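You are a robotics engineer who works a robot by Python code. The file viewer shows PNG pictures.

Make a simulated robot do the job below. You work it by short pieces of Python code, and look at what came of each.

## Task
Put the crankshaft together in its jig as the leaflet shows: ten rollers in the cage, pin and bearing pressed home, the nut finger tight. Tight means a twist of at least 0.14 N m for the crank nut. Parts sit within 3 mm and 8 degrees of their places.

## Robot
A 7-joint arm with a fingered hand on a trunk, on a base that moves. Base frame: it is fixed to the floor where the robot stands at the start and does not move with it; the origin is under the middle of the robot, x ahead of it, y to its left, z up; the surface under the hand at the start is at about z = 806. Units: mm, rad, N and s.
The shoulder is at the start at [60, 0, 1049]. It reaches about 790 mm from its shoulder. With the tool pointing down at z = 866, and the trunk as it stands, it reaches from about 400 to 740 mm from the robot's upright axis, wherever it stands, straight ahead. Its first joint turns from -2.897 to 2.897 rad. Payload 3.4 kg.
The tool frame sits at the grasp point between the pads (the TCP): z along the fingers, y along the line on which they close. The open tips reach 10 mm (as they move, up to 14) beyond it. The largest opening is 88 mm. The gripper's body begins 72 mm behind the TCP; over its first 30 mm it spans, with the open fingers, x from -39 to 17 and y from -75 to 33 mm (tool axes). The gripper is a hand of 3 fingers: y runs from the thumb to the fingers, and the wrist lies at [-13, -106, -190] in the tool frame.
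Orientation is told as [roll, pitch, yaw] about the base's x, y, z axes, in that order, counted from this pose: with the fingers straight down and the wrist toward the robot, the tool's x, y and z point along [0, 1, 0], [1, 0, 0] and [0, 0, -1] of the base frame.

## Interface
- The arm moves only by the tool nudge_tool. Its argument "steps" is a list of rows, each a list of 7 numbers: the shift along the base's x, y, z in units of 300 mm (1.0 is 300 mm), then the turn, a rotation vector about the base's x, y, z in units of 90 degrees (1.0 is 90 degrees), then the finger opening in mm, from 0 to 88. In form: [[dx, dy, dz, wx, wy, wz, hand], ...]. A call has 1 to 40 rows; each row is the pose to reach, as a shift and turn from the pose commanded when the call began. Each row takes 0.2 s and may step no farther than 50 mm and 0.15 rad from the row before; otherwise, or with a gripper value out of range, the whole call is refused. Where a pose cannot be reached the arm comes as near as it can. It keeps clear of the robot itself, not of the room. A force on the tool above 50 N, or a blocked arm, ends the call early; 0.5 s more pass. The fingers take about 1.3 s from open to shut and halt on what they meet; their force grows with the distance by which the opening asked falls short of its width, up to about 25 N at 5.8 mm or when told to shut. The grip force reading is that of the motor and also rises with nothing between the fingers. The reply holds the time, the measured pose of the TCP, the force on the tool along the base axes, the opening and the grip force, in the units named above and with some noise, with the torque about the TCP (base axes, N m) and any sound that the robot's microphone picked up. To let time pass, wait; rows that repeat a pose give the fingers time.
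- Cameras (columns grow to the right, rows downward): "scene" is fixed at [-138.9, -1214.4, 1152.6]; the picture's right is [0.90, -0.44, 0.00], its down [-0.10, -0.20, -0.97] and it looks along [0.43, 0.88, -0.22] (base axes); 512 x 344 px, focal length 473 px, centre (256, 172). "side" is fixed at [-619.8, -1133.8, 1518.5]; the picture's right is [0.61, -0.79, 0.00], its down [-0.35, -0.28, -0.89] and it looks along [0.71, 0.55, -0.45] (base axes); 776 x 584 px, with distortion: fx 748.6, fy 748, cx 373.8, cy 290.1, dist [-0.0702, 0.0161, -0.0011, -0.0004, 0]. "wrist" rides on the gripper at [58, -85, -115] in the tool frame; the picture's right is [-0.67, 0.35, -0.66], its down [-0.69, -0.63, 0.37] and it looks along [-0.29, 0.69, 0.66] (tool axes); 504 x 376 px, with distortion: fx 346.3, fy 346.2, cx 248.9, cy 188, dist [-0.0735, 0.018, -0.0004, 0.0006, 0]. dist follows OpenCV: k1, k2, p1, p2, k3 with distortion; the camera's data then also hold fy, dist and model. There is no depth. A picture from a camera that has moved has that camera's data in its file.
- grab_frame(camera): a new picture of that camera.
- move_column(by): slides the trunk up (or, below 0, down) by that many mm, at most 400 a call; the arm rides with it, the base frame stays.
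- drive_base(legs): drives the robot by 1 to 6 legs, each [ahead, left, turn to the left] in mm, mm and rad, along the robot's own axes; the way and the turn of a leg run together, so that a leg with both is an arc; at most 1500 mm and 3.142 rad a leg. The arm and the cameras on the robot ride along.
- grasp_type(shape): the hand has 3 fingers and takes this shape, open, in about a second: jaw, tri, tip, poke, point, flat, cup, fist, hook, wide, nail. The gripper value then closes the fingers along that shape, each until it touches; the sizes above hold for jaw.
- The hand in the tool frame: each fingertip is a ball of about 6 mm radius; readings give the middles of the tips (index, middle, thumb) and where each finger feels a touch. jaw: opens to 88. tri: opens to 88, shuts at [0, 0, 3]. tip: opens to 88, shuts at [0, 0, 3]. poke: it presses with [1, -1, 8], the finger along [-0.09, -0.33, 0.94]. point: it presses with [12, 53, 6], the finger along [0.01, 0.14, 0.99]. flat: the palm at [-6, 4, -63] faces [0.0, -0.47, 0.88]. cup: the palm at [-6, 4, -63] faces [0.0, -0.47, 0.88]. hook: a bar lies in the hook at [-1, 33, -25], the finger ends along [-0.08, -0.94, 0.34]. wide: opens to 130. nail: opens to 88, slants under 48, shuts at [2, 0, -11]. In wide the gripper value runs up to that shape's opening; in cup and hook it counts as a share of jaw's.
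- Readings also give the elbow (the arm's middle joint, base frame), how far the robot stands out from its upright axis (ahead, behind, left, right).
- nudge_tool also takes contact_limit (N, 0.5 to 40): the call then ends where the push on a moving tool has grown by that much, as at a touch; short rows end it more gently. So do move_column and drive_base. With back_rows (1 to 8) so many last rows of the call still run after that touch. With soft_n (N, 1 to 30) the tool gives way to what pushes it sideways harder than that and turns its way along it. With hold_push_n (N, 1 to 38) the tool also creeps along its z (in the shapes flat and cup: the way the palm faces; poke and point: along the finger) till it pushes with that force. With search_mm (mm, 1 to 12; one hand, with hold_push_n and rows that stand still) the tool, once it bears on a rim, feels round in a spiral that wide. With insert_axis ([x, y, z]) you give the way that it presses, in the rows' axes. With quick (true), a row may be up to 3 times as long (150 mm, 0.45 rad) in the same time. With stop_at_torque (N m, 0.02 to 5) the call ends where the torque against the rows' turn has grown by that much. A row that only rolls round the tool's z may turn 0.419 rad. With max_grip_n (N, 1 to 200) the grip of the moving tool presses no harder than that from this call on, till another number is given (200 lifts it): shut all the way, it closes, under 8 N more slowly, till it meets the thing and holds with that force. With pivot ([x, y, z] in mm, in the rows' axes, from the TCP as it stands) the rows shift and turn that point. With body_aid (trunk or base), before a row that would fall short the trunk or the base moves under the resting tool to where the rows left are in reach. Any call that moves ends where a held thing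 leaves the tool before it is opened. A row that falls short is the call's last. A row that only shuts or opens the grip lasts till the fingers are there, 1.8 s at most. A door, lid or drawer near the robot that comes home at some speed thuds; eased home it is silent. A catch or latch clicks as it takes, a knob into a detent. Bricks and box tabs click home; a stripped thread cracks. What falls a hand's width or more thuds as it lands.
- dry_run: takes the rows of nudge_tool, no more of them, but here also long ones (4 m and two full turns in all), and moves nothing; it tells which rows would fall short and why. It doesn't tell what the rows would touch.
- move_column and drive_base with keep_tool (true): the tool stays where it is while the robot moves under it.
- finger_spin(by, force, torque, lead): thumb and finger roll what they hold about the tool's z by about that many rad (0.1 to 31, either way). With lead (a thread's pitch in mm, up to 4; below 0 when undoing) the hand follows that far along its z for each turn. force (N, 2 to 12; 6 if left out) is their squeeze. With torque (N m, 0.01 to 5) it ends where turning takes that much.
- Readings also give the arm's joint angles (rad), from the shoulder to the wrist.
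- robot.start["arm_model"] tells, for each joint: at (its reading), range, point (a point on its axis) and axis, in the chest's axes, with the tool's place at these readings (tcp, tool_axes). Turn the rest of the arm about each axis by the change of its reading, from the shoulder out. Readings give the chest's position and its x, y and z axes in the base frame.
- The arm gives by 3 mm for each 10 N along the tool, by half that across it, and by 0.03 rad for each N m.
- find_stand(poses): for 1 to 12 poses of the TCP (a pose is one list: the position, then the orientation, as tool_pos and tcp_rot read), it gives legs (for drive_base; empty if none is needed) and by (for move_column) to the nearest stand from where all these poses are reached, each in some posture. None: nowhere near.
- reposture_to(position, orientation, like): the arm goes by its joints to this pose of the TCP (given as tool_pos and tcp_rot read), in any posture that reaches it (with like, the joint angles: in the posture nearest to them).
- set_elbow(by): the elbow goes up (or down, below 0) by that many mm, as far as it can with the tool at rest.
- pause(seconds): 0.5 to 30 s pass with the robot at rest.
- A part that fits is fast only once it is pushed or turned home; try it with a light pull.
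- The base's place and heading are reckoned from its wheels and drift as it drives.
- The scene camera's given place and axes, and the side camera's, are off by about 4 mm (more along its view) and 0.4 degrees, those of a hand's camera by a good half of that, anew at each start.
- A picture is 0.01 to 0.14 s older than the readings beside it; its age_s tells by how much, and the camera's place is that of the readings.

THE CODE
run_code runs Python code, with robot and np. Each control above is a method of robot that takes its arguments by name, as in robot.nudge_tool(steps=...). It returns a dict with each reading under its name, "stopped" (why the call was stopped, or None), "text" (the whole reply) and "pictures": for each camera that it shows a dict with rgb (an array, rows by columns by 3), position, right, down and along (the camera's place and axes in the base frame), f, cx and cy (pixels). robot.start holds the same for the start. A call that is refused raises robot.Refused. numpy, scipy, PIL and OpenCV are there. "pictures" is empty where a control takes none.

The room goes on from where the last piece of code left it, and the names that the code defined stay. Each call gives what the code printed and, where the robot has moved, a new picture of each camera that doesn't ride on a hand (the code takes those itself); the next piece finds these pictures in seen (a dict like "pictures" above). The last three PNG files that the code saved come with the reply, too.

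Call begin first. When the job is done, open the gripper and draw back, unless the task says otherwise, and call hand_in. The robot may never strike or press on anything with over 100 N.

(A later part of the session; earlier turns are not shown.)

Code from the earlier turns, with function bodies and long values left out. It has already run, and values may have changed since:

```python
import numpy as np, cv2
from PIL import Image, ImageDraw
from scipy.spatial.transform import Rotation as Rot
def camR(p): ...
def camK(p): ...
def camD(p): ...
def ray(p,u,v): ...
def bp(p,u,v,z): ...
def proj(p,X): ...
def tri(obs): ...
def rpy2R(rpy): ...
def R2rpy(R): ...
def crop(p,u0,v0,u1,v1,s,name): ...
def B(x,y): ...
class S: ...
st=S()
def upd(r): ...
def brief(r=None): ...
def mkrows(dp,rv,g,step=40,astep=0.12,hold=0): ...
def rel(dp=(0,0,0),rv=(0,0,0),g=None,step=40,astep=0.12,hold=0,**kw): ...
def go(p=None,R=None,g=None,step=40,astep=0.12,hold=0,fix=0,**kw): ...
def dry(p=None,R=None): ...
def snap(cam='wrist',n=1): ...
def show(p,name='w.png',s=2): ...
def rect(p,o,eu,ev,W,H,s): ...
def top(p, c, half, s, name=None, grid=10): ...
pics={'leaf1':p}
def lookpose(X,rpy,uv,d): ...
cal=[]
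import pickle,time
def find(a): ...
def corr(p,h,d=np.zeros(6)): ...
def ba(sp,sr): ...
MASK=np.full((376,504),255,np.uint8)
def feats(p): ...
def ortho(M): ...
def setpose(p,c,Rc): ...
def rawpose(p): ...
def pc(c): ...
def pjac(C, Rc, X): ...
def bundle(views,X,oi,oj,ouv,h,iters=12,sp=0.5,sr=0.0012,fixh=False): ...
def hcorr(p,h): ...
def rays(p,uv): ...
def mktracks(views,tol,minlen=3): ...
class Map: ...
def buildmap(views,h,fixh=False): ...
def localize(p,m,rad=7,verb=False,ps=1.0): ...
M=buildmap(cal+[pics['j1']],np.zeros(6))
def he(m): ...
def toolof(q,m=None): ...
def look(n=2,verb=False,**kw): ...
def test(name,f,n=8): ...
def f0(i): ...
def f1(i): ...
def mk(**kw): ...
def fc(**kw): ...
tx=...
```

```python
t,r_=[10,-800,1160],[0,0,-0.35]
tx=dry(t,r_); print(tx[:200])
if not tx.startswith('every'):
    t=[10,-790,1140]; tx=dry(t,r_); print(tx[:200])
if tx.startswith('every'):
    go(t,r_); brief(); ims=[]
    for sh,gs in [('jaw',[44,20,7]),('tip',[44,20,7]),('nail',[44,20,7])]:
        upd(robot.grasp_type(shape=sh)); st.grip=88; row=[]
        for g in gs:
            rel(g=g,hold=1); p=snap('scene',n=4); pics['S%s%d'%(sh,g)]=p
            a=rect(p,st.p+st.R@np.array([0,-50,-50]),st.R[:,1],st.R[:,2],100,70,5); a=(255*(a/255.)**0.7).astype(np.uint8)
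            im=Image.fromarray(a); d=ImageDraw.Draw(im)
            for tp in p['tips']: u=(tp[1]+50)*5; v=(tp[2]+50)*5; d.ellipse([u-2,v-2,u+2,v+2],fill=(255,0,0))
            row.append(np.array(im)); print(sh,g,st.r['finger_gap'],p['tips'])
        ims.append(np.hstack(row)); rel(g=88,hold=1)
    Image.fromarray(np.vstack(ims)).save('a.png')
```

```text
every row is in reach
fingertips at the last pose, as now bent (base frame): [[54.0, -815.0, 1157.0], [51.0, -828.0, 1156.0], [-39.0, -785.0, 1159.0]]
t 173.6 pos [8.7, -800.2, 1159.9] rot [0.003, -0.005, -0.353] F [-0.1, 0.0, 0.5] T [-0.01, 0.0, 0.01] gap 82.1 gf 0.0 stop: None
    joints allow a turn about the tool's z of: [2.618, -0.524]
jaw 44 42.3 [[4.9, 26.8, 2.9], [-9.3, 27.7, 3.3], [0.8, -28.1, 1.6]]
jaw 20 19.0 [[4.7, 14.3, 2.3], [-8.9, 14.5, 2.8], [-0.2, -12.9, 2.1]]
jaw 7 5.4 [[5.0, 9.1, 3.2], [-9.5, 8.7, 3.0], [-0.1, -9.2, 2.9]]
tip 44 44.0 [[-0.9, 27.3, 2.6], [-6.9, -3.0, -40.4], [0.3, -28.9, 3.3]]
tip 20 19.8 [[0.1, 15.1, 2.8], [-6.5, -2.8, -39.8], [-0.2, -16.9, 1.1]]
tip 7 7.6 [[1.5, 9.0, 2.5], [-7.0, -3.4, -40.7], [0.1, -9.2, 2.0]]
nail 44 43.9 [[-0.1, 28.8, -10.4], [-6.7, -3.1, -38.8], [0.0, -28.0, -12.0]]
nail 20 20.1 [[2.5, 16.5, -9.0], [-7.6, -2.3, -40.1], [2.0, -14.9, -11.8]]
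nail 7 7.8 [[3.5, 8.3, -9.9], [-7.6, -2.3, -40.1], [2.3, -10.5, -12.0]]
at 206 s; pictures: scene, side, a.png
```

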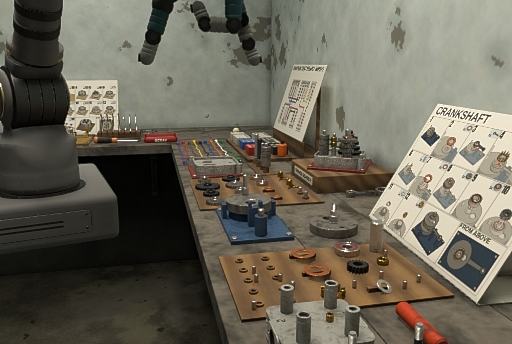

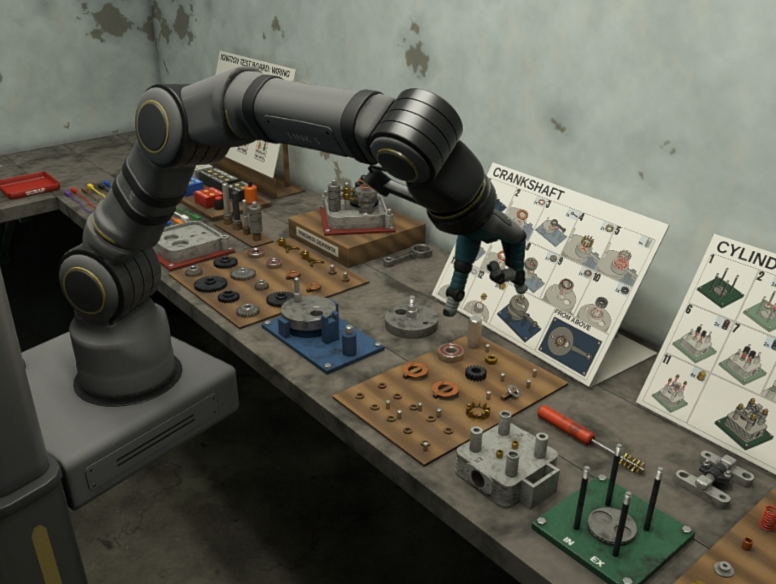

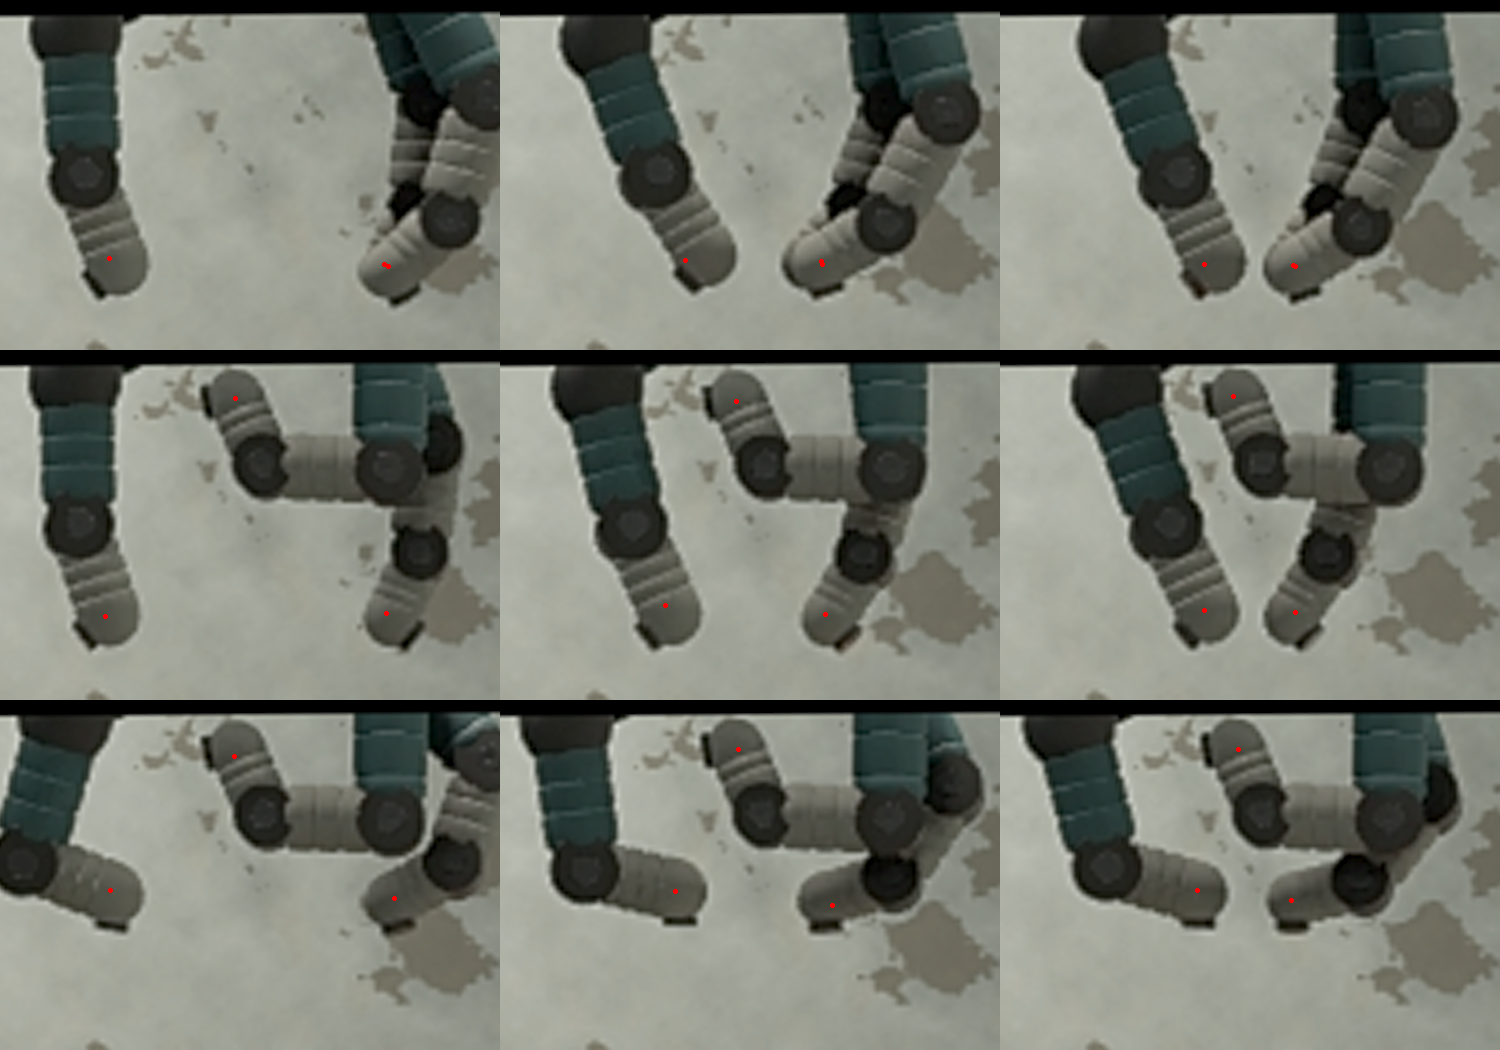

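```python
upd(robot.grasp_type(shape='jaw')); st.grip=88
go([200,-600,1160],[0,0,-0.4]); upd(robot.move_column(by=-170)); brief(); print(st.r['chest position'])
bv=[]
planb=[([200,-530,806],[0,0.2,-0.3],(140,170),240),([200,-560,806],[0,0,-0.9],(140,200),240),([180,-600,806],[0,0.2,-1.3],(140,190),240),([180,-620,806],[0,0.2,-0.5],(140,200),230),([200,-600,806],[0,0.1,0.2],(140,200),240),
([290,-540,806],[0,0,0.3],(140,200),235),([290,-540,806],[0,0.1,-0.4],(140,200),225),([290,-560,806],[0,0,-1.1],(140,200),235),([270,-650,806],[0,0,-1.1],(140,200),235),([260,-650,806],[0,0.1,-0.4],(150,210),225),
([360,-660,806],[0,0,-0.4],(150,200),235),([370,-650,806],[0,0,-1.0],(150,200),240),([390,-570,806],[0,0,-0.9],(150,200),250),([390,-560,806],[0,0,-0.2],(150,200),250),([380,-600,806],[0,0,0.2],(150,200),250),([440,-400,820],[0,0,0.2],(150,200),240),([440,-400,820],[0,0,-0.7],(150,200),240),([350,-450,806],[0,0,-0.4],(150,200),260)]
for X,rpy,uv,d in planb: print(rpy,lookpose(X,rpy,uv,d))
```

```text
t 211.7 pos [199.5, -600.7, 989.9] rot [-0.001, -0.002, -0.4] F [0.6, 0.0, -0.2] T [0.01, -0.05, -0.01] gap 83.0 gf 0.0 stop: None
[-192.2, -317.2, 930.0]
[0, 0.2, -0.3] [ 148.422 -565.99   895.481]
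[0, 0, -0.9] [ 144.889 -548.509  893.406]
[0, 0.2, -1.3] [ 133.002 -582.288  898.833]
[0, 0.2, -0.5] [ 143.467 -642.165  890.974]
[0, 0.1, 0.2] [ 173.525 -642.126  897.288]
[0, 0, 0.3] [ 262.024 -586.857  889.214]
[0, 0.1, -0.4] [ 250.039 -563.75   883.971]
[0, 0, -1.1] [ 239.07  -540.395  889.214]
[0, 0, -1.1] [ 219.07  -630.395  889.214]
[0, 0.1, -0.4] [ 224.206 -666.182  883.326]
[0, 0, -0.4] [ 307.168 -672.354  886.508]
[0, 0, -1.0] [ 318.409 -627.741  890.642]
[0, 0, -0.9] [ 333.907 -547.983  898.91 ]
[0, 0, -0.2] [ 332.914 -579.296  898.91 ]
[0, 0, 0.2] [ 334.935 -640.003  898.91 ]
[0, 0, 0.2] [ 400.559 -440.019  904.642]
[0, 0, -0.7] [ 384.135 -393.981  904.642]
[0, 0, -0.4] [ 285.586 -454.381  907.179]
at 212 s; pictures: scene, side
```

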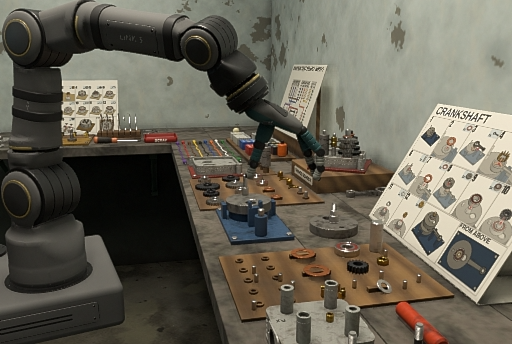

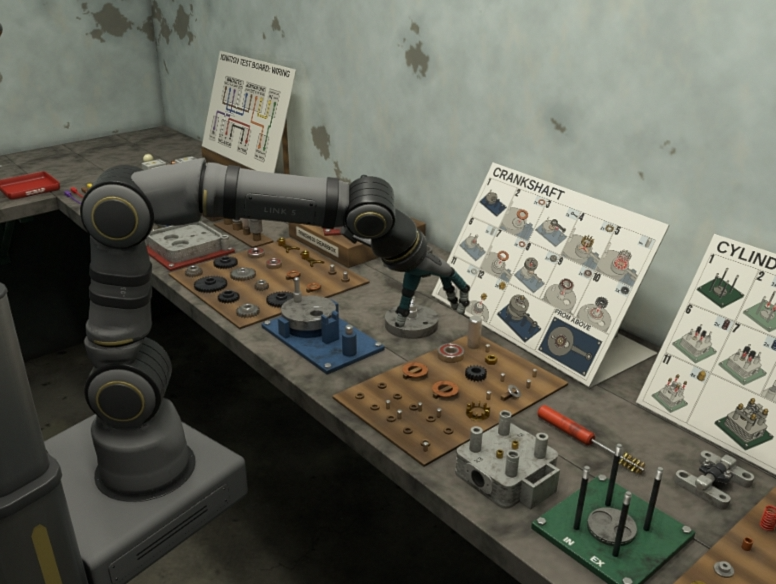

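```python
for X,rpy,uv,d in planb:
    t=lookpose(X,rpy,uv,d+5)
    tx=dry(t,rpy)
    if not tx.startswith('every'): print('skip',rpy,tx[:150]); continue
    r=go(t,rpy,hold=2); p=snap(n=3); bv.append(p)
    if r['stopped']: brief(); break
ims=[p['rgb'] for p in bv]+[np.zeros_like(cal[0]['rgb'])]*12
Image.fromarray(np.vstack([np.hstack(ims[i*4:i*4+4]) for i in range(5)])).save('a.png')
go([st.p[0],st.p[1],960])
t0=time.time(); M=buildmap(M.views+bv+[pics[k] for k in ['b1','b2','o2']],M.h); print(time.time()-t0)
```

```text
tracks 1787 obs 8521 med 0.163 h [ 0.162 -0.959  2.154] [-5.471  5.654 -1.634] sd [0.51  0.298 0.552] [0.542 0.515 0.557] view rms [0.63  0.56  0.58  0.984 0.973 1.368]
tracks 1778 obs 8356 med 0.154 h [ 0.095 -0.958  2.165] [-5.565  5.795 -1.449] sd [0.51  0.297 0.552] [0.54  0.511 0.555] view rms [0.646 0.563 0.595 0.987 0.97  1.375]
per view [384 366 197 222 371 225 219 112  97 397 321 406 122 146  24 128 148 222 141 150 109 164 125 167 157 163 169 107 261 291 101 170 306]
17.585154056549072
at 242 s; pictures: scene, side
```

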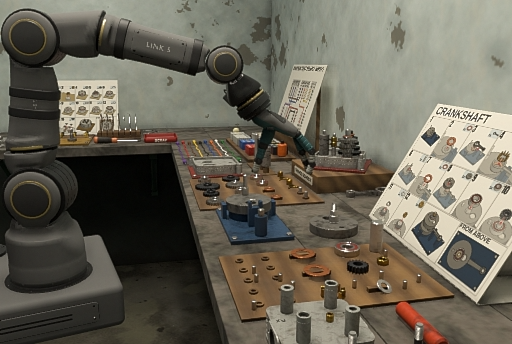

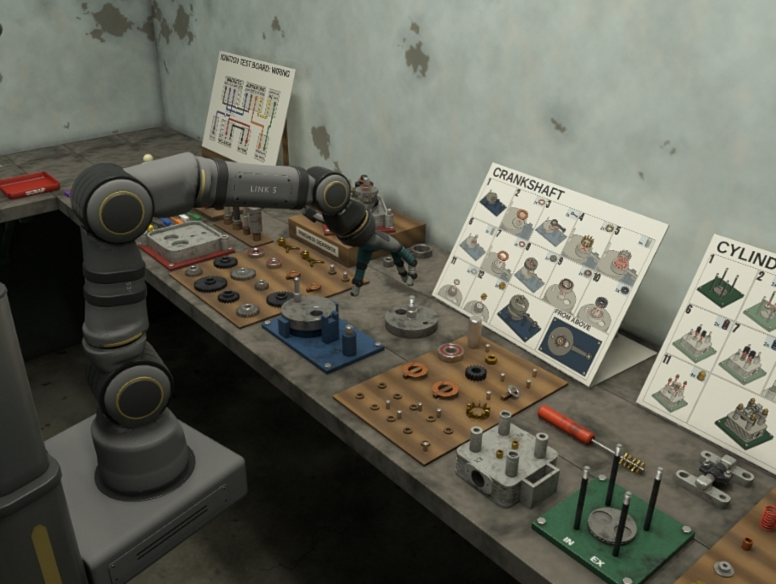

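```python
src5=r'''
from scipy.ndimage import map_coordinates, gaussian_filter1d
from scipy.optimize import least_squares
def circ(c,r,th,tilt=(0,0)):
    th=np.asarray(th); return np.array(c,float)+Rot.from_rotvec([tilt[0],tilt[1],0]).apply(np.c_[r*np.cos(th),r*np.sin(th),0*th])
def inview(p,uv,mask=None,mg=4):
    mask=p.get('mask',MASK) if mask is None else mask
    u=np.round(uv[:,0]).astype(int); v=np.round(uv[:,1]).astype(int); ok=(u>mg)&(u<503-mg)&(v>mg)&(v<375-mg)
    ok[ok]=mask[v[ok],u[ok]]>0; return ok
def chan(p,ch):
    a=p['rgb'].astype(float)
    if ch is None: return a
    return ((a**2.2/255**1.2)@np.array(ch,float))[...,None]
def edgepts(p,P,Pout,w,ch=None,pol=0,minG=2.0,mask=None):
    uv=proj(p,P); n=proj(p,Pout)-uv; n/=np.linalg.norm(n,axis=1,keepdims=True)+1e-9
    ok=inview(p,uv,mask)&(((P-np.array(p['position']))@np.array(p['along']))>0.7*np.linalg.norm(P-np.array(p['position']),axis=1)); t=np.arange(-w-1,w+1.01,0.25); I=chan(p,ch); Q=uv[:,None]+t[None,:,None]*n[:,None]
    Sv=np.stack([map_coordinates(I[...,k],[Q[...,1],Q[...,0]],order=1,mode='nearest') for k in range(I.shape[2])],2)
    G=gaussian_filter1d(Sv,2.4,axis=1,order=1,mode='nearest')*4; g=np.linalg.norm(G,axis=2)/np.sqrt(I.shape[2]) if pol==0 else pol*G.mean(2)
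    k=np.argmax(g[:,4:-4],1)+4; a=np.arange(len(k)); g0,g1,g2=g[a,k-1],g[a,k],g[a,k+1]; ok&=(g1>=g0)&(g1>=g2)&(g1>minG)
    s=t[k]+0.25*0.5*(g0-g2)/np.minimum(g0-2*g1+g2,-1e-9); return ok,uv+s[:,None]*n,n,g1
def fitc(vs,c,r,fix='',w=3,ch=None,pol=0,side=None,tilt=(0,0),freetilt=False,n=72,maxd=330,minG=2.0,verb=True,mask=None,sel=None,name=''):
    x=np.r_[c,r,tilt].astype(float); free=np.array(['x' not in fix,'y' not in fix,'z' not in fix,'r' not in fix,freetilt,freetilt]); th=np.arange(n)*2*np.pi/n
    vs=[p for p in vs if np.linalg.norm(np.array(p['position'])-x[:3])<maxd]
    for wi in (w,max(1.5,w*0.6),1.25,1.25):
        ob=[]
        for p in vs:
            ok,e,nn,g=edgepts(p,circ(x[:3],x[3],th,x[4:]),circ(x[:3],x[3]+.1,th,x[4:]),wi,ch,pol,minG,mask)
            if side:
                d=np.array(p['position'])[:2]-x[:2]; cs=np.cos(th-np.arctan2(d[1],d[0])); ok&=(cs>0.1) if side=='near' else (cs<-0.1)
            if sel is not None: ok&=sel(th,p)
            if ok.sum()>3: ob.append((p,th[ok],e[ok],nn[ok]))
        if not ob: print('no edges',name); return x
        def f(y):
            z=x.copy(); z[free]=y; return np.concatenate([((proj(p,circ(z[:3],z[3],t,z[4:]))-e)*nn).sum(1) for p,t,e,nn in ob])
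        o=least_squares(f,x[free],loss='cauchy',f_scale=0.3); x[free]=o.x
    st.fit=(len(o.fun),np.median(np.abs(o.fun)))
    if verb: print(name,'c',x[:3].round(2),'r',x[3].round(2),('tilt %s'%x[4:].round(3)) if freetilt else '','views',len(ob),'n',len(o.fun),'med',np.median(np.abs(o.fun)).round(2))
    return x
def comp(vs,c,half,s,maxd=300,grid=10,name=None,circles=()):
    A=[]
    for p in vs:
        if np.linalg.norm(np.array(p['position'])-c)>maxd: continue
        q=dict(p); q['rgb']=np.dstack([p['rgb'],p.get('mask',MASK)]); a=rect(q,[c[0]+half,c[1]+half,c[2]],[0,-1,0],[-1,0,0],2*half,2*half,s).astype(np.float32)
        if (a[...,3]>250).mean()<0.2: continue
        a[a[...,3]<250]=np.nan; A.append(a[...,:3])
    import warnings
    with warnings.catch_warnings():
        warnings.simplefilter('ignore'); a=np.nan_to_num(np.nanmedian(A,0))
    return deco(Image.fromarray(a.astype(np.uint8)),c,half,s,grid,name,circles)
def deco(im,c,half,s,grid=10,name=None,circles=()):
    d=ImageDraw.Draw(im)
    if grid:
        for x in np.arange(np.ceil((c[0]-half)/grid)*grid,c[0]+half,grid):
            v=(c[0]+half-x)*s; d.text((2,v-5),'%d'%x,fill=(255,255,0))
            for y in np.arange(np.ceil((c[1]-half)/grid)*grid,c[1]+half,grid):
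                u=(c[1]+half-y)*s; d.ellipse([u-1,v-1,u+1,v+1],fill=(0,255,255))
        for y in np.arange(np.ceil((c[1]-half)/grid)*grid,c[1]+half,grid): d.text(((c[1]+half-y)*s-12,2),'%d'%y,fill=(255,255,0))
    for cc,r in circles:
        for t in np.arange(0,6.28,0.15):
            u=(c[1]+half-cc[1]-r*np.sin(t))*s; v=(c[0]+half-cc[0]-r*np.cos(t))*s; d.ellipse([u-.7,v-.7,u+.7,v+.7],fill=(255,0,0))
    if name: im.save(name)
    return im
def zoom(p,X,half=60,s=8,circles=(),pts=(),name=None,gam=0.8):
    uv=proj(p,X)[0]; u0=int(round(uv[0]))-half; v0=int(round(uv[1]))-half
    im=Image.fromarray((255*(p['rgb']/255.)**gam).astype(np.uint8)).crop((u0,v0,u0+2*half,v0+2*half)).resize((int(2*half*s),int(2*half*s)),Image.BICUBIC); d=ImageDraw.Draw(im)
    cols=[(255,0,0),(0,255,0),(0,160,255),(255,0,255),(255,255,0),(0,255,255)]
    for i,cr in enumerate(circles):
        for q in proj(p,circ(cr[0],cr[1],np.linspace(0,2*np.pi,int(max(16,cr[1]*5)),endpoint=False),cr[2] if len(cr)>2 else (0,0))):
            u=(q[0]+.5-u0)*s; v=(q[1]+.5-v0)*s; d.ellipse([u-1,v-1,u+1,v+1],fill=cols[i%6])
    for P in pts:
        q=proj(p,P)[0]; u=(q[0]+.5-u0)*s; v=(q[1]+.5-v0)*s; d.line([u-4,v,u+4,v],fill=(0,255,255)); d.line([u,v-4,u,v+4],fill=(0,255,255))
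    d.text((2,2),'%d,%d x%g'%(u0,v0,s),fill=(255,255,0))
    if name: im.save(name)
    return im
def sheet(ims,nc,name):
    ims=[np.array(i) for i in ims]; ims+=[np.zeros_like(ims[0])]*(-len(ims)%nc)
    Image.fromarray(np.vstack([np.hstack(ims[i:i+nc]) for i in range(0,len(ims),nc)])).save(name)
def seeing(vs,X,maxd=300):
    o=[p for p in vs if inview(p,proj(p,X),mg=15)[0] and np.linalg.norm(np.array(p['position'])-X)<maxd and (np.array(X)-p['position'])@p['along']>0.7*np.linalg.norm(np.array(p['position'])-X)]
    return sorted(o,key=lambda p:np.linalg.norm(np.array(p['position'])-X))
'''
open('h5.py','w').write(src5); exec(src5)
V=M.views
X=M.X
m=(np.hypot(X[:,0]-297,X[:,1]+264)<42)&(X[:,2]>830); print('web z',np.percentile(X[m,2],[10,25,50,75,90]),m.sum())
A=np.c_[X[m,:2]-[297,-264],np.ones(m.sum())]; print(least_squares(lambda a:A@a-X[m,2],[0,0,846],loss='cauchy',f_scale=.3).x)
m=(X[:,2]<812)&(X[:,1]>-460)&(X[:,0]>350)&(X[:,0]<520)&(X[:,1]<-230); print('table z',np.percentile(X[m,2],[10,25,50,75,90]),m.sum())
zw=np.median(X[(np.hypot(X[:,0]-297,X[:,1]+264)<42)&(X[:,2]>830),2])
comp(V,np.array([285,-300,zw]),100,6,name='a.png',grid=20)
hole=fitc(V,[290,-288,zw],12.3,w=5,pol=1,name='hole')
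web=fitc(V,[297,-263,zw],51,w=6,pol=-1,name='web')
```

```text
web z [848.231 848.436 848.637 848.923 849.811] 151
[  0.     -0.002 848.61 ]
table z [797.195 798.02  798.822 799.396 800.59 ] 58
<string>:8: RuntimeWarning: invalid value encountered in cast
hole c [ 289.66 -290.12  848.09] r 12.33  views 12 n 864 med 0.1
web c [ 295.68 -263.87  848.14] r 51.94  views 12 n 715 med 0.17
at 242 s; pictures: a.png
```

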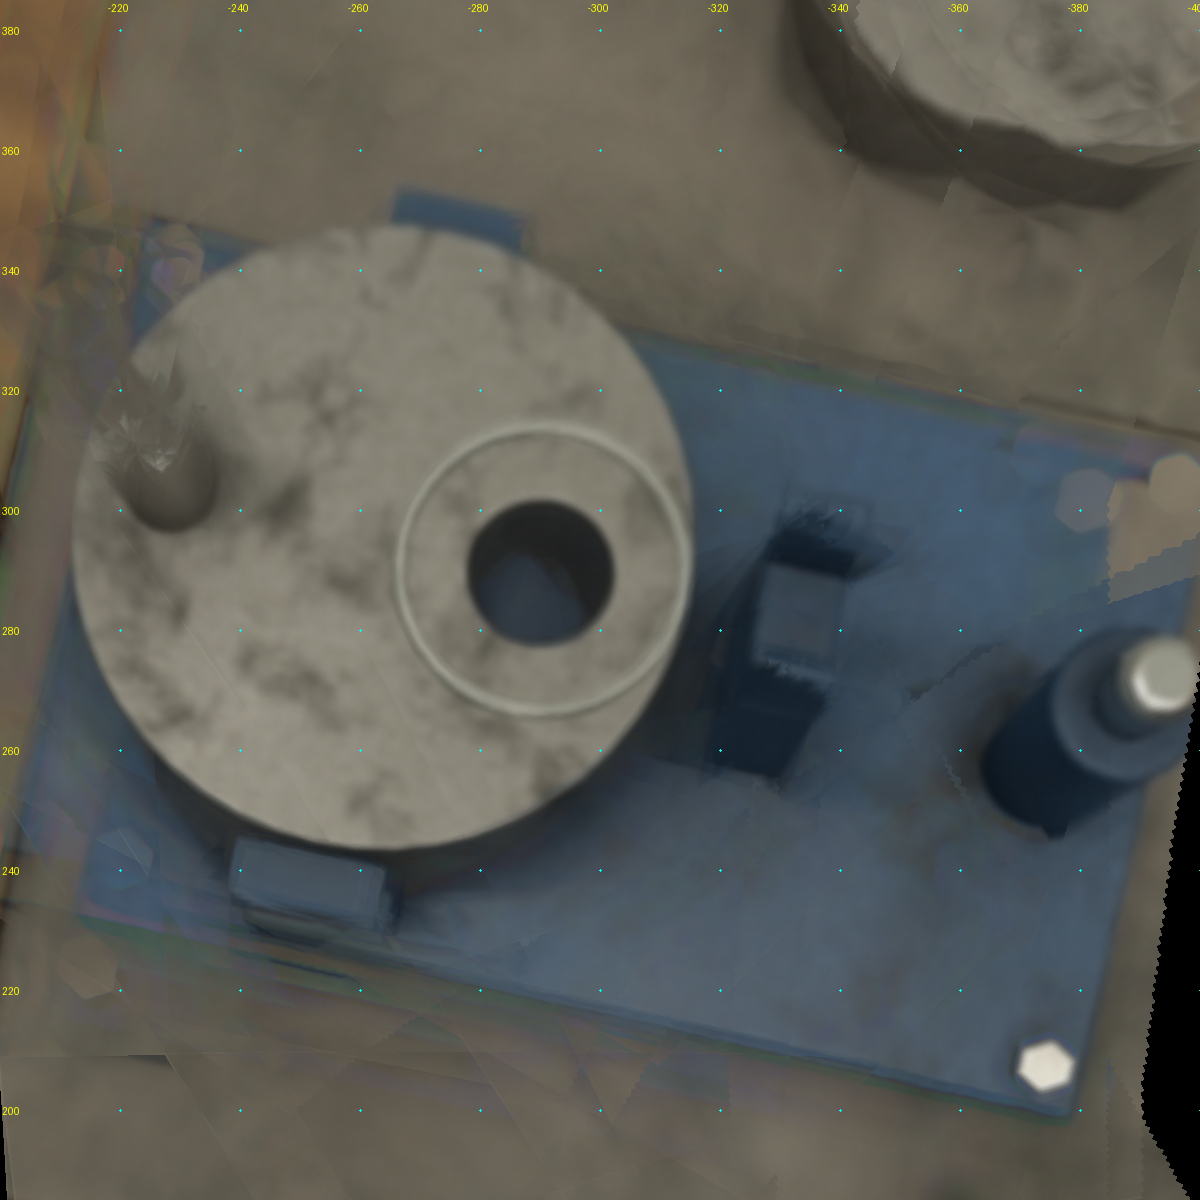

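```python
HC=hole[:3].copy(); WC=web[:3].copy(); U=(HC-WC); U[2]=0; U/=np.linalg.norm(U); N=np.array([-U[1],U[0],0]); print(U,N,np.degrees(np.arctan2(U[1],U[0])))
ro=fitc(V,HC+[0,0,1],24.7,w=1.5,pol=-1,name='rim out'); ri=fitc(V,HC+[0,0,1],23.2,w=1.5,pol=1,name='rim in')
ims=[]
Dw=WC-36*U; Pg=HC+96*U
for X_,k in [(Dw+[0,0,20],3),(Pg+[0,0,5],3),(HC+46*U+[0,0,5],3)]:
    vs=seeing(V,X_)
    for p in [vs[0],vs[len(vs)//2],vs[-1]]:
        ims.append(zoom(p,X_,50,4.5,circles=[(X_*[1,1,0]+[0,0,z],5) for z in (848,858,868,878,888)]))
sheet(ims,3,'a.png')
```

```text
[-0.224 -0.975  0.   ] [ 0.975 -0.224  0.   ] -102.91995175811122
rim out c [ 289.76 -290.29  850.  ] r 24.48  views 12 n 836 med 0.17
rim in c [ 289.69 -290.1   849.83] r 22.83  views 12 n 835 med 0.15
at 242 s; pictures: a.png
```

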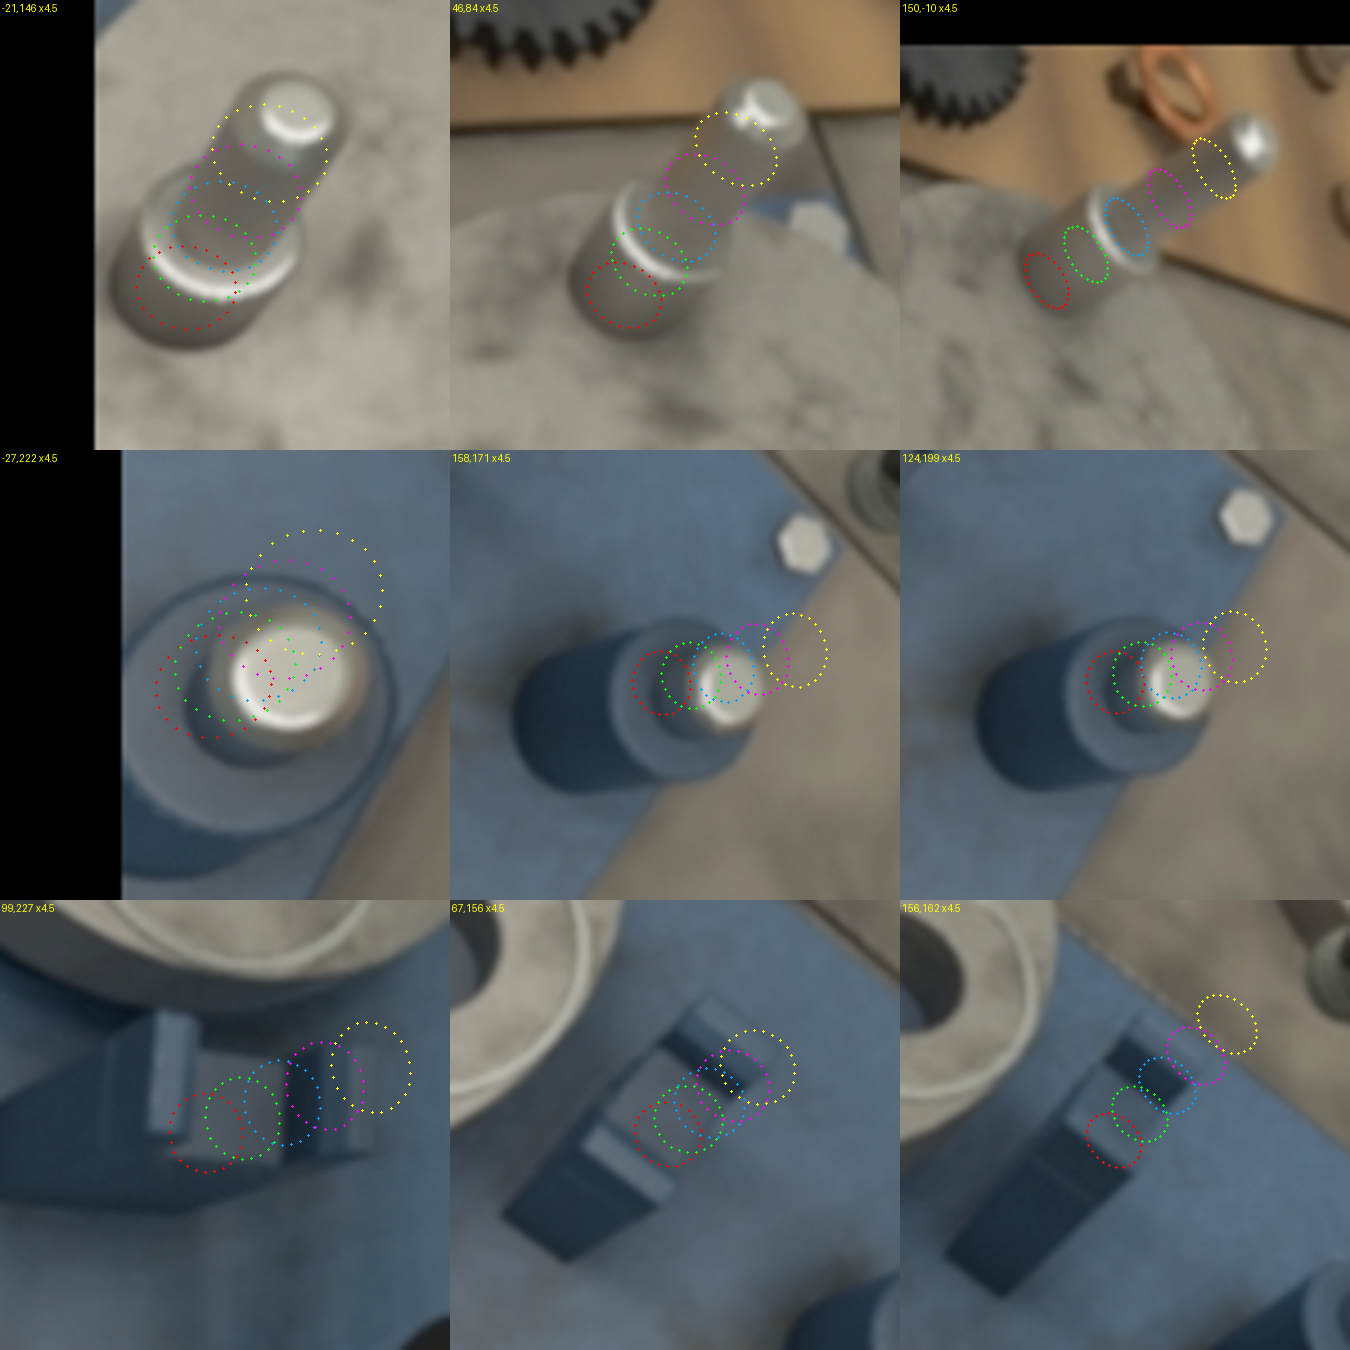

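```python
peg=fitc(V,HC+98*U+[0,0,4],11.5,w=4,name='peg base',pol=-1,side='near'); pegt=fitc(V,HC+98*U+[0,0,19],4.5,w=4,pol=-1,name='peg top')
dw=fitc(V,Dw+[0,0,19],7.3,w=3,pol=-1,side='near',name='dowel shoulder'); dt=fitc(V,Dw+[0,0,48],3,w=3,pol=-1,name='dowel top')
m=(X[:,2]<806)&(X[:,1]>-680)&(X[:,1]<-500)&(X[:,0]>150)&(X[:,0]<420); print('board z',np.percentile(X[m,2],[10,25,50,75,90]),m.sum())
comp(V,np.array([320,-600,812.]),130,5,name='a.png',grid=20)
comp(V,np.array([190,-580,814.]),100,6,name='b.png',grid=20)
```

```text
peg base c [ 267.44 -387.89  847.54] r 11.99  views 4 n 87 med 0.11
peg top c [ 267.17 -387.74  863.27] r 4.74  views 2 n 137 med 0.23
dowel shoulder c [ 303.69 -228.78  866.98] r 7.55  views 11 n 349 med 0.1
dowel top c [ 303.52 -228.7   898.26] r 3.03  views 10 n 684 med 0.24
board z [799.722 801.683 803.904 805.398 805.638] 22
at 242 s; pictures: a.png, b.png
```

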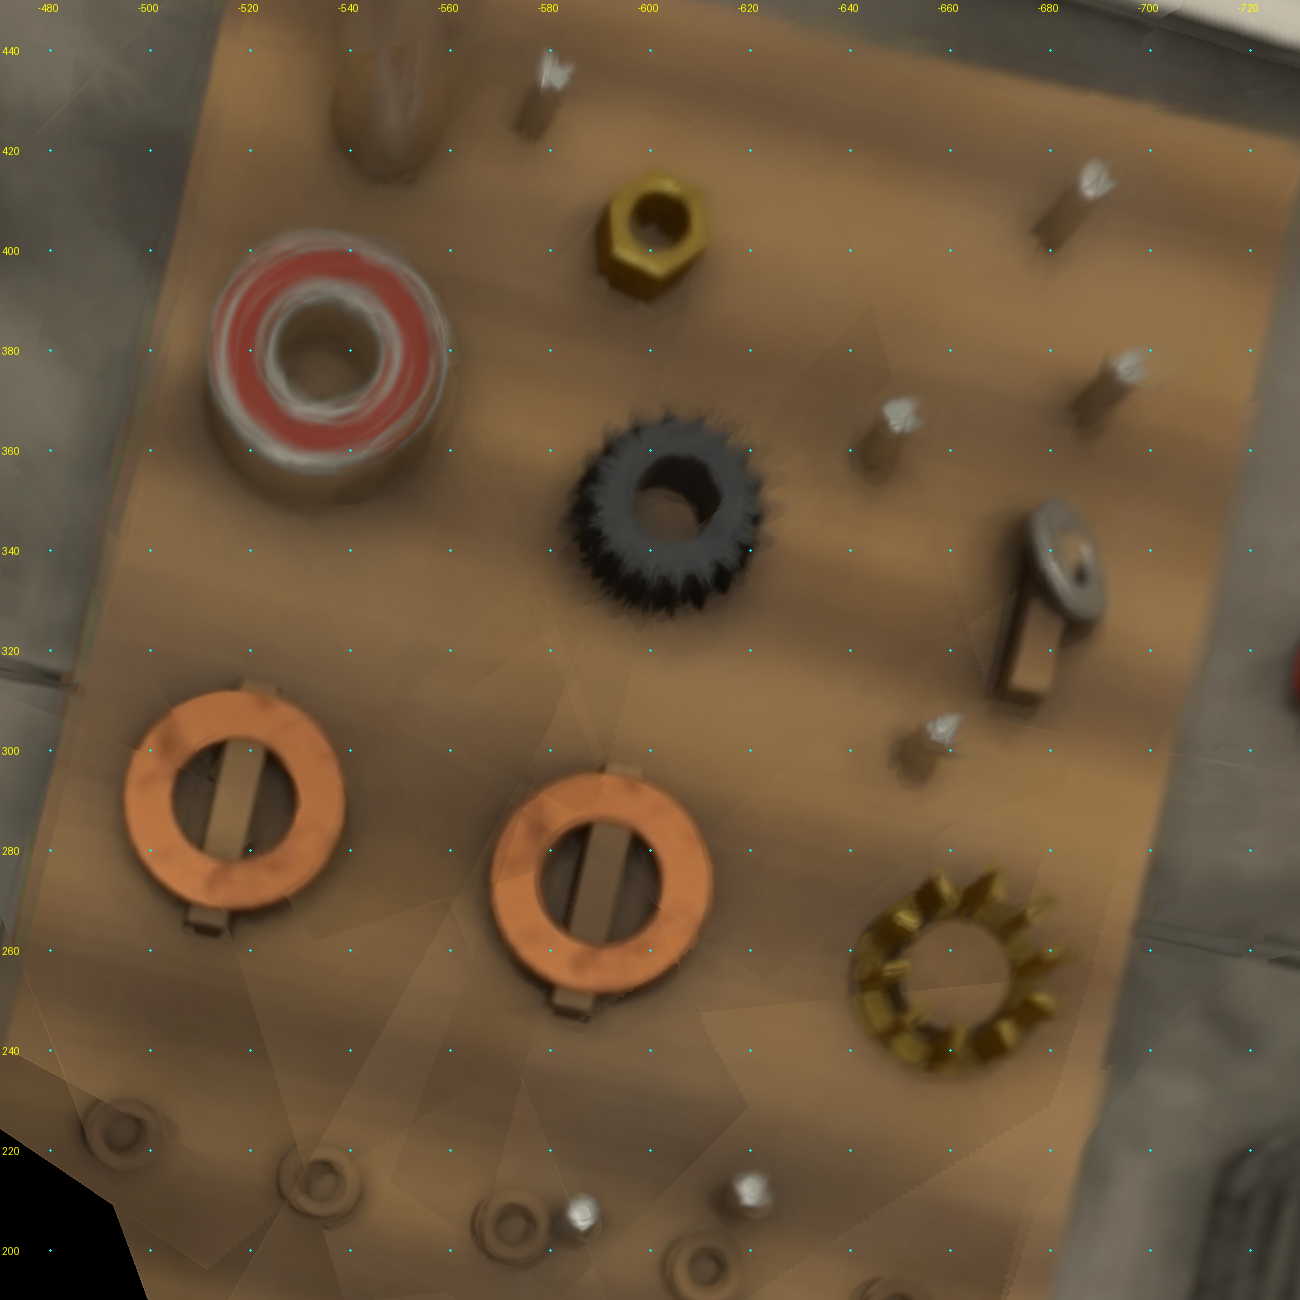

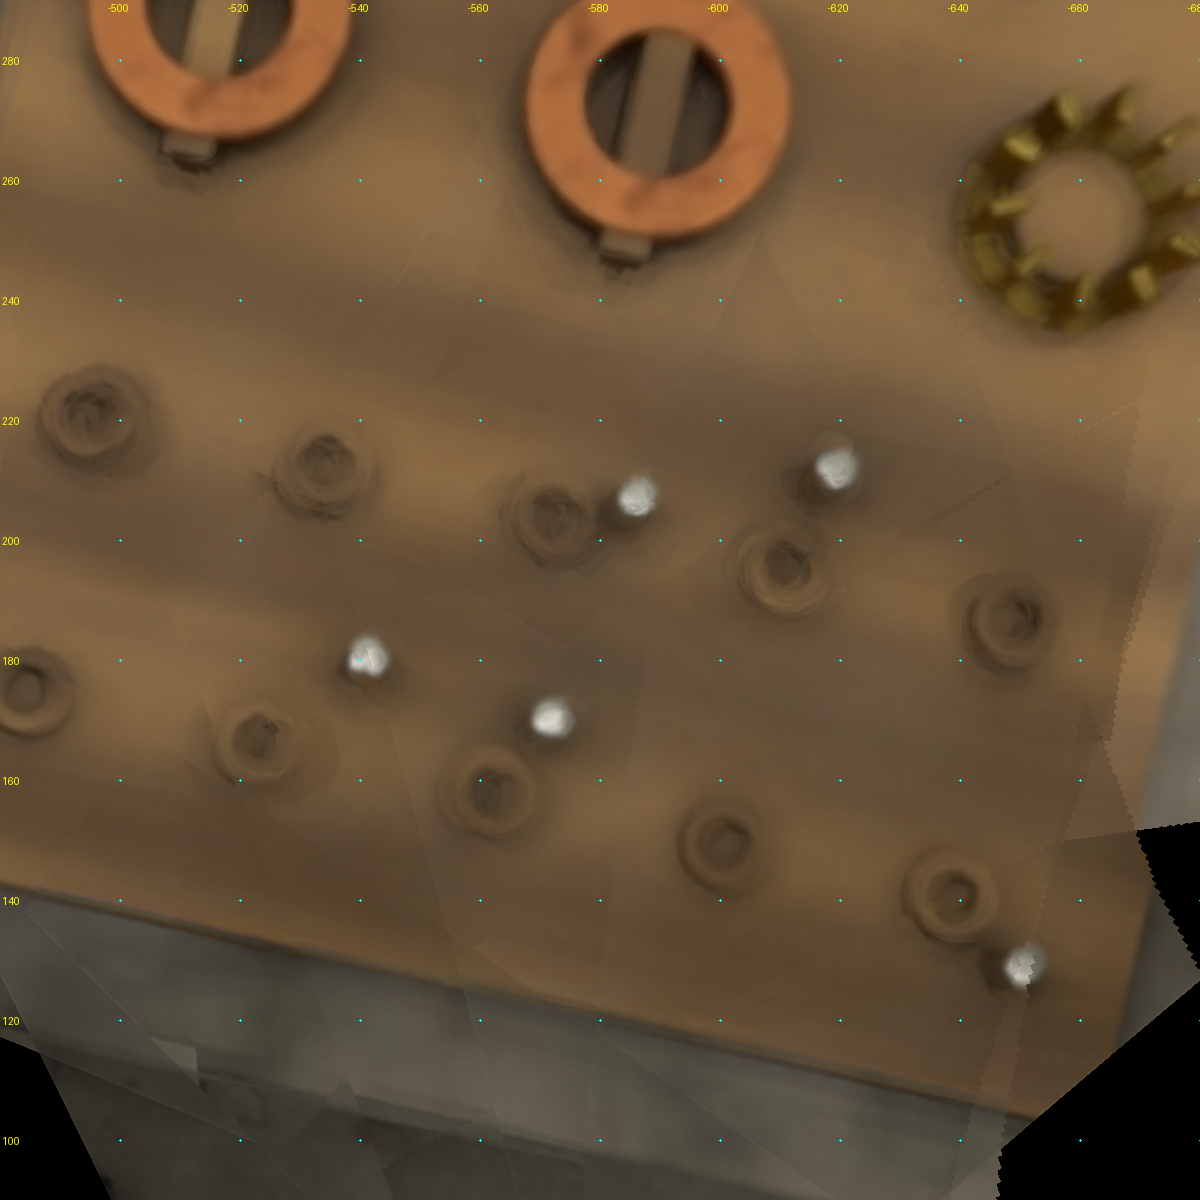

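```python
OR=[1,0,-1]
W1=fitc(V,[290,-517,812],22,ch=OR,pol=-1,name='W1',freetilt=True); fitc(V,W1[:3],12.5,ch=OR,pol=1,name='W1 in')
W2=fitc(V,[274,-590,812],22,ch=OR,pol=-1,name='W2',freetilt=True); fitc(V,W2[:3],12.5,ch=OR,pol=1,name='W2 in')
RL0=[(180,-541,814),(170,-572,814),(207,-586,814),(212,-619,814),(129,-651,814),(304,-658,812),(367,-650,812),(376,-696,812),(414,-689,812),(435,-581,812)]
RL=[]
for c in RL0:
    c=np.array(c,float); vs=seeing(V,c,300); ob=[]
    for p in vs:
        uv=proj(p,c)[0]; u,v=np.round(uv).astype(int); 
        a=cv2.GaussianBlur(p['rgb'][v-13:v+14,u-13:u+14,2].astype(float),(0,0),2); j,i=np.unravel_index(a.argmax(),a.shape); ob.append((p,u-13+i,v-13+j))
    x,res=tri(ob); ob=[o for o,r in zip(ob,res) if np.abs(r).max()<3.5]; x,res=tri(ob)
    RL.append(fitc(vs,x,3.2,w=2,ch=[0,0,1],pol=-1,n=24,name='roller')[:3])
RL=np.array(RL)
ims=[]
for c in RL:
    vs=seeing(V,c); vs=sorted(vs[:4],key=lambda p:-np.linalg.norm((p['position']-c)[:2])); ims.append(zoom(vs[0],c-[0,0,7],20,7,circles=[(c,3.2),(c-[0,0,14],3.2)]))
sheet(ims,5,'a.png')
ims=[]
for c in ([253,-660,808],[337,-682,810],[425,-548,835]):
    for p in seeing(V,c)[:6:2]: ims.append(zoom(p,c,45,5))
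sheet(ims,3,'b.png')
```

```text
W1 c [ 289.42 -516.66  813.87] r 21.56 tilt [-0.002 -0.01 ] views 10 n 581 med 0.11
W1 in c [ 289.41 -516.66  813.87] r 12.71  views 9 n 562 med 0.14
W2 c [ 272.83 -589.75  813.89] r 21.55 tilt [-0.008 -0.008] views 15 n 789 med 0.1
W2 in c [ 272.82 -589.78  813.91] r 12.72  views 14 n 783 med 0.11
roller c [ 179.61 -541.02  818.16] r 2.82  views 5 n 120 med 0.2
roller c [ 169.45 -571.25  817.81] r 2.6  views 6 n 142 med 0.22
roller c [ 206.11 -585.4   817.94] r 2.75  views 8 n 190 med 0.18
roller c [ 210.89 -618.28  818.3 ] r 2.86  views 7 n 167 med 0.17
roller c [ 128.44 -649.17  820.57] r 3.11  views 2 n 38 med 0.16
roller c [ 301.36 -655.76  818.62] r 3.01  views 5 n 120 med 0.16
roller c [ 362.57 -647.32  818.7 ] r 3.06  views 5 n 113 med 0.15
roller c [ 372.17 -691.72  818.47] r 3.04  views 3 n 72 med 0.18
roller c [ 408.16 -684.17  818.84] r 3.09  views 2 n 48 med 0.16
roller c [ 429.86 -578.41  818.87] r 3.02  views 4 n 96 med 0.21
at 242 s; pictures: a.png, b.png
```

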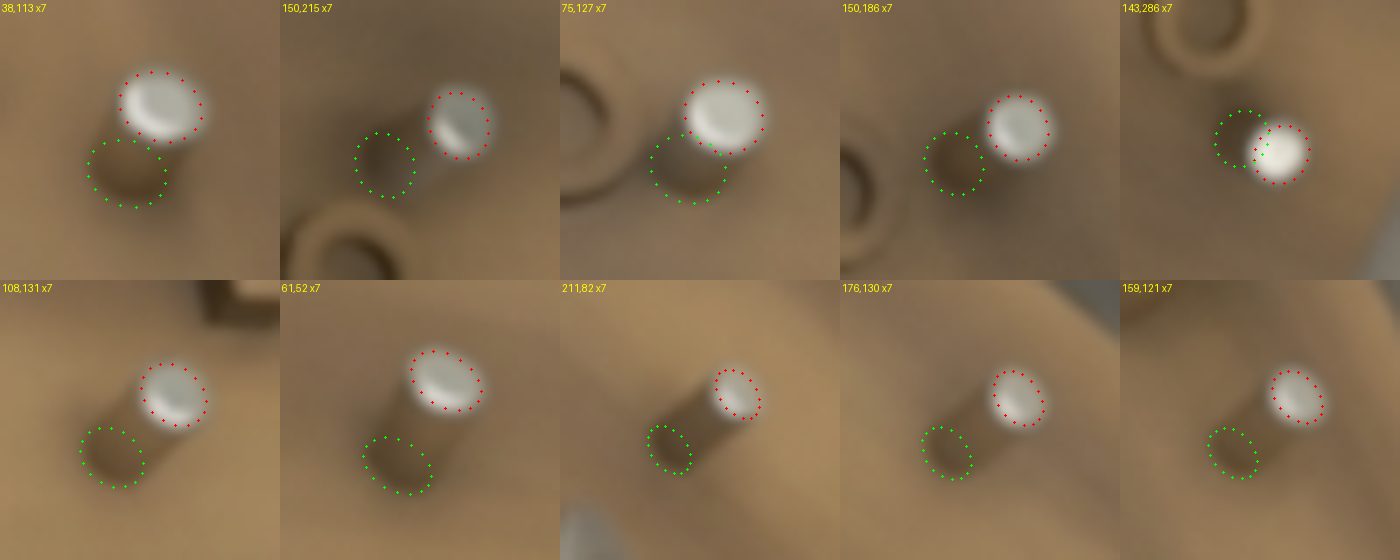

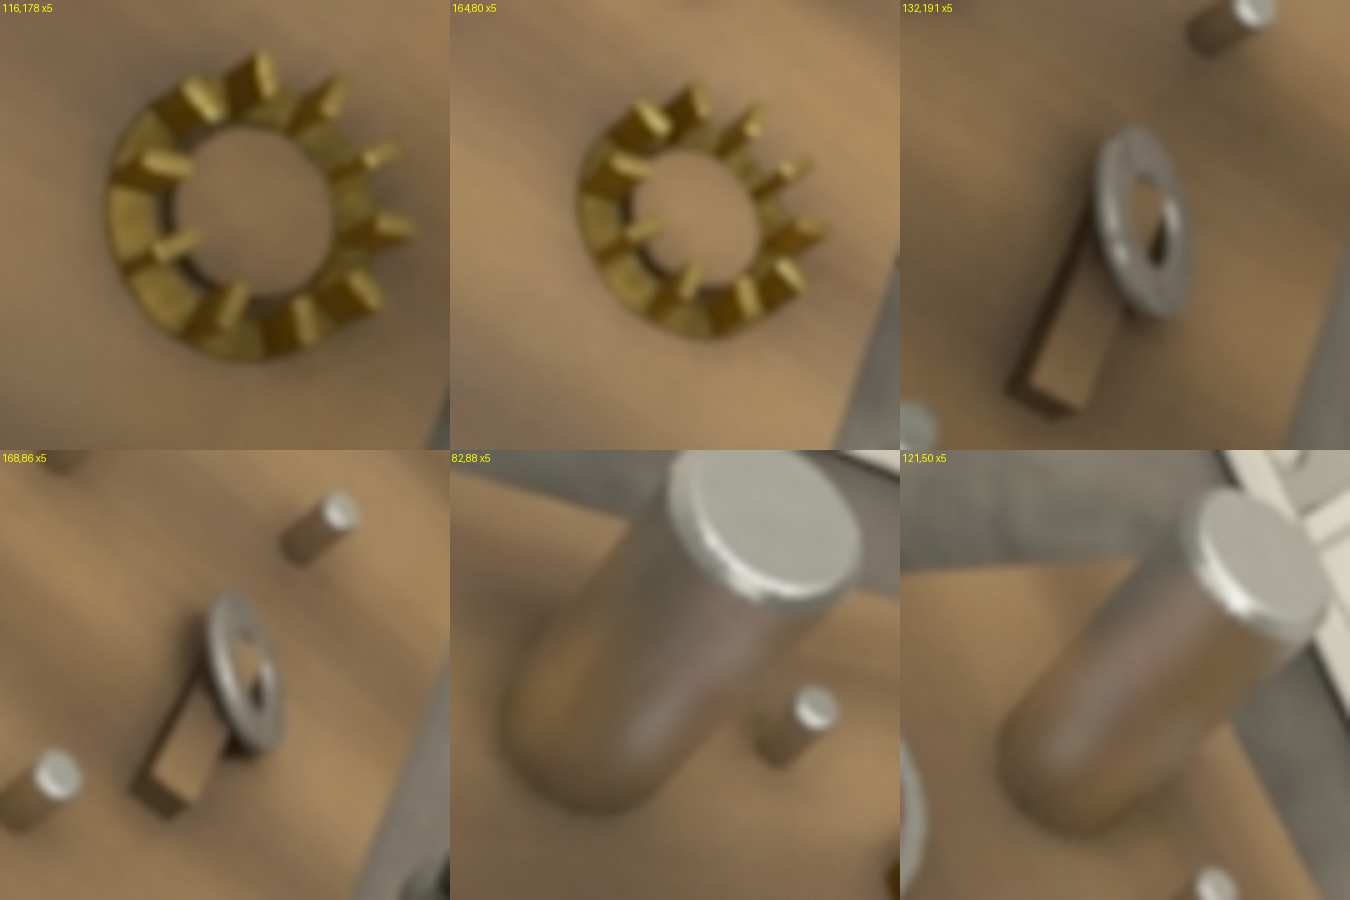

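```python
src6=r'''
def vgo(P,rpy,tol=0.5,n=4,g=None,verb=False,rtol=0.004,zt=None,**kw):
    P=np.array(P,float); R=rpy2R(rpy) if np.ndim(rpy)==1 else rpy
    q=look(n=1)
    for i in range(n+1):
        e=P-q['P']; er=Rot.from_matrix(R@q['R'].T).as_rotvec()
        if verb: print('  err',e,er*1000,q['n'])
        if (np.linalg.norm(e[:2])<tol and abs(e[2])<(zt or 2*tol) and np.linalg.norm(er)<rtol) or i==n: break
        k=1. if np.linalg.norm(e)>1.5 else 0.6
        r=rel(e*k,er if np.linalg.norm(er)>rtol*0.5 else (0,0,0),g=g,hold=1,**kw); g=None; q=look(n=1)
        if r['stopped']: brief(); break
    if g is not None and g!=st.grip: rel(g=g,hold=1)
    print('at',q['P'].round(2),'rpy',R2rpy(q['R']).round(3),'err',(P-q['P']).round(2),'n',q['n'],'sd',q['sd'].round(2)); return q
def travel(P,rpy,zs=930,g=None):
    # up, over, down; each checked first
    P=np.array(P,float)
    for t,r_ in ([[st.p[0],st.p[1],max(zs,st.p[2])],None],[[P[0],P[1],max(zs,P[2])],rpy],[P,rpy]):
        if np.linalg.norm(np.array(t)-st.p)<3 and (r_ is None or np.linalg.norm(Rot.from_matrix((rpy2R(r_) if np.ndim(r_)==1 else r_)@st.R.T).as_rotvec())<0.02): continue
        tx=dry(t,r_)
        if not tx.startswith('every'): raise RuntimeError(tx)
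        r=go(t,r_,g=g,step=25,astep=0.09,hold=1)
        if r['stopped']: brief(); raise RuntimeError('stopped')
def shape(s): upd(robot.grasp_type(shape=s)); st.grip=88
def tipsw(q): return [q['P']+q['R']@np.array(t) for t in q['tips']]
def touch(): print('   ',[l for l in st.r['text'].split('\n') if 'touch' in l or 'feel' in l],st.r['fingertips'])
'''
open('h6.py','w').write(src6); exec(src6)
shape('tri'); rel(g=58,hold=1,max_grip_n=5)
travel([W1[0],W1[1],850],[0,0,-1.2])
q=vgo([W1[0],W1[1],832],[0,0,-1.2],verb=True); brief(); touch()
zoom(q,W1[:3],120,4,circles=[(W1[:3],21.56)],pts=tipsw(q),name='a.png')
```

```text
err [  0.832  -0.908 -17.623] [0.389 1.366 1.419] 43
  err [ 0.045 -1.301 -0.814] [-0.956  4.098  1.834] 31
  err [-0.157  0.231  1.045] [-3.755 -4.412 -7.306] 28
  err [0.32  0.842 0.89 ] [0.105 5.368 1.533] 25
  err [-0.117  0.516  0.215] [-2.276 -2.183  1.949] 28
at [ 289.54 -517.18  831.79] rpy [-0.001  0.003 -1.202] err [-0.12  0.52  0.21] n 28 sd [0.09 0.19 0.26]
t 250.5 pos [289.7, -517.3, 832.1] rot [-0.004, 0.003, -1.202] F [-0.3, 0.3, -0.3] T [-0.01, -0.02, -0.04] gap 58.9 gf 0.1 stop: None
    joints allow a turn about the tool's z of: [1.745, -0.524]
    [] [[7.1, 34.7, 2.7], [-7.3, 35.3, 2.3], [-0.1, -35.8, 3.9]]
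at 251 s; pictures: scene, side, a.png
```

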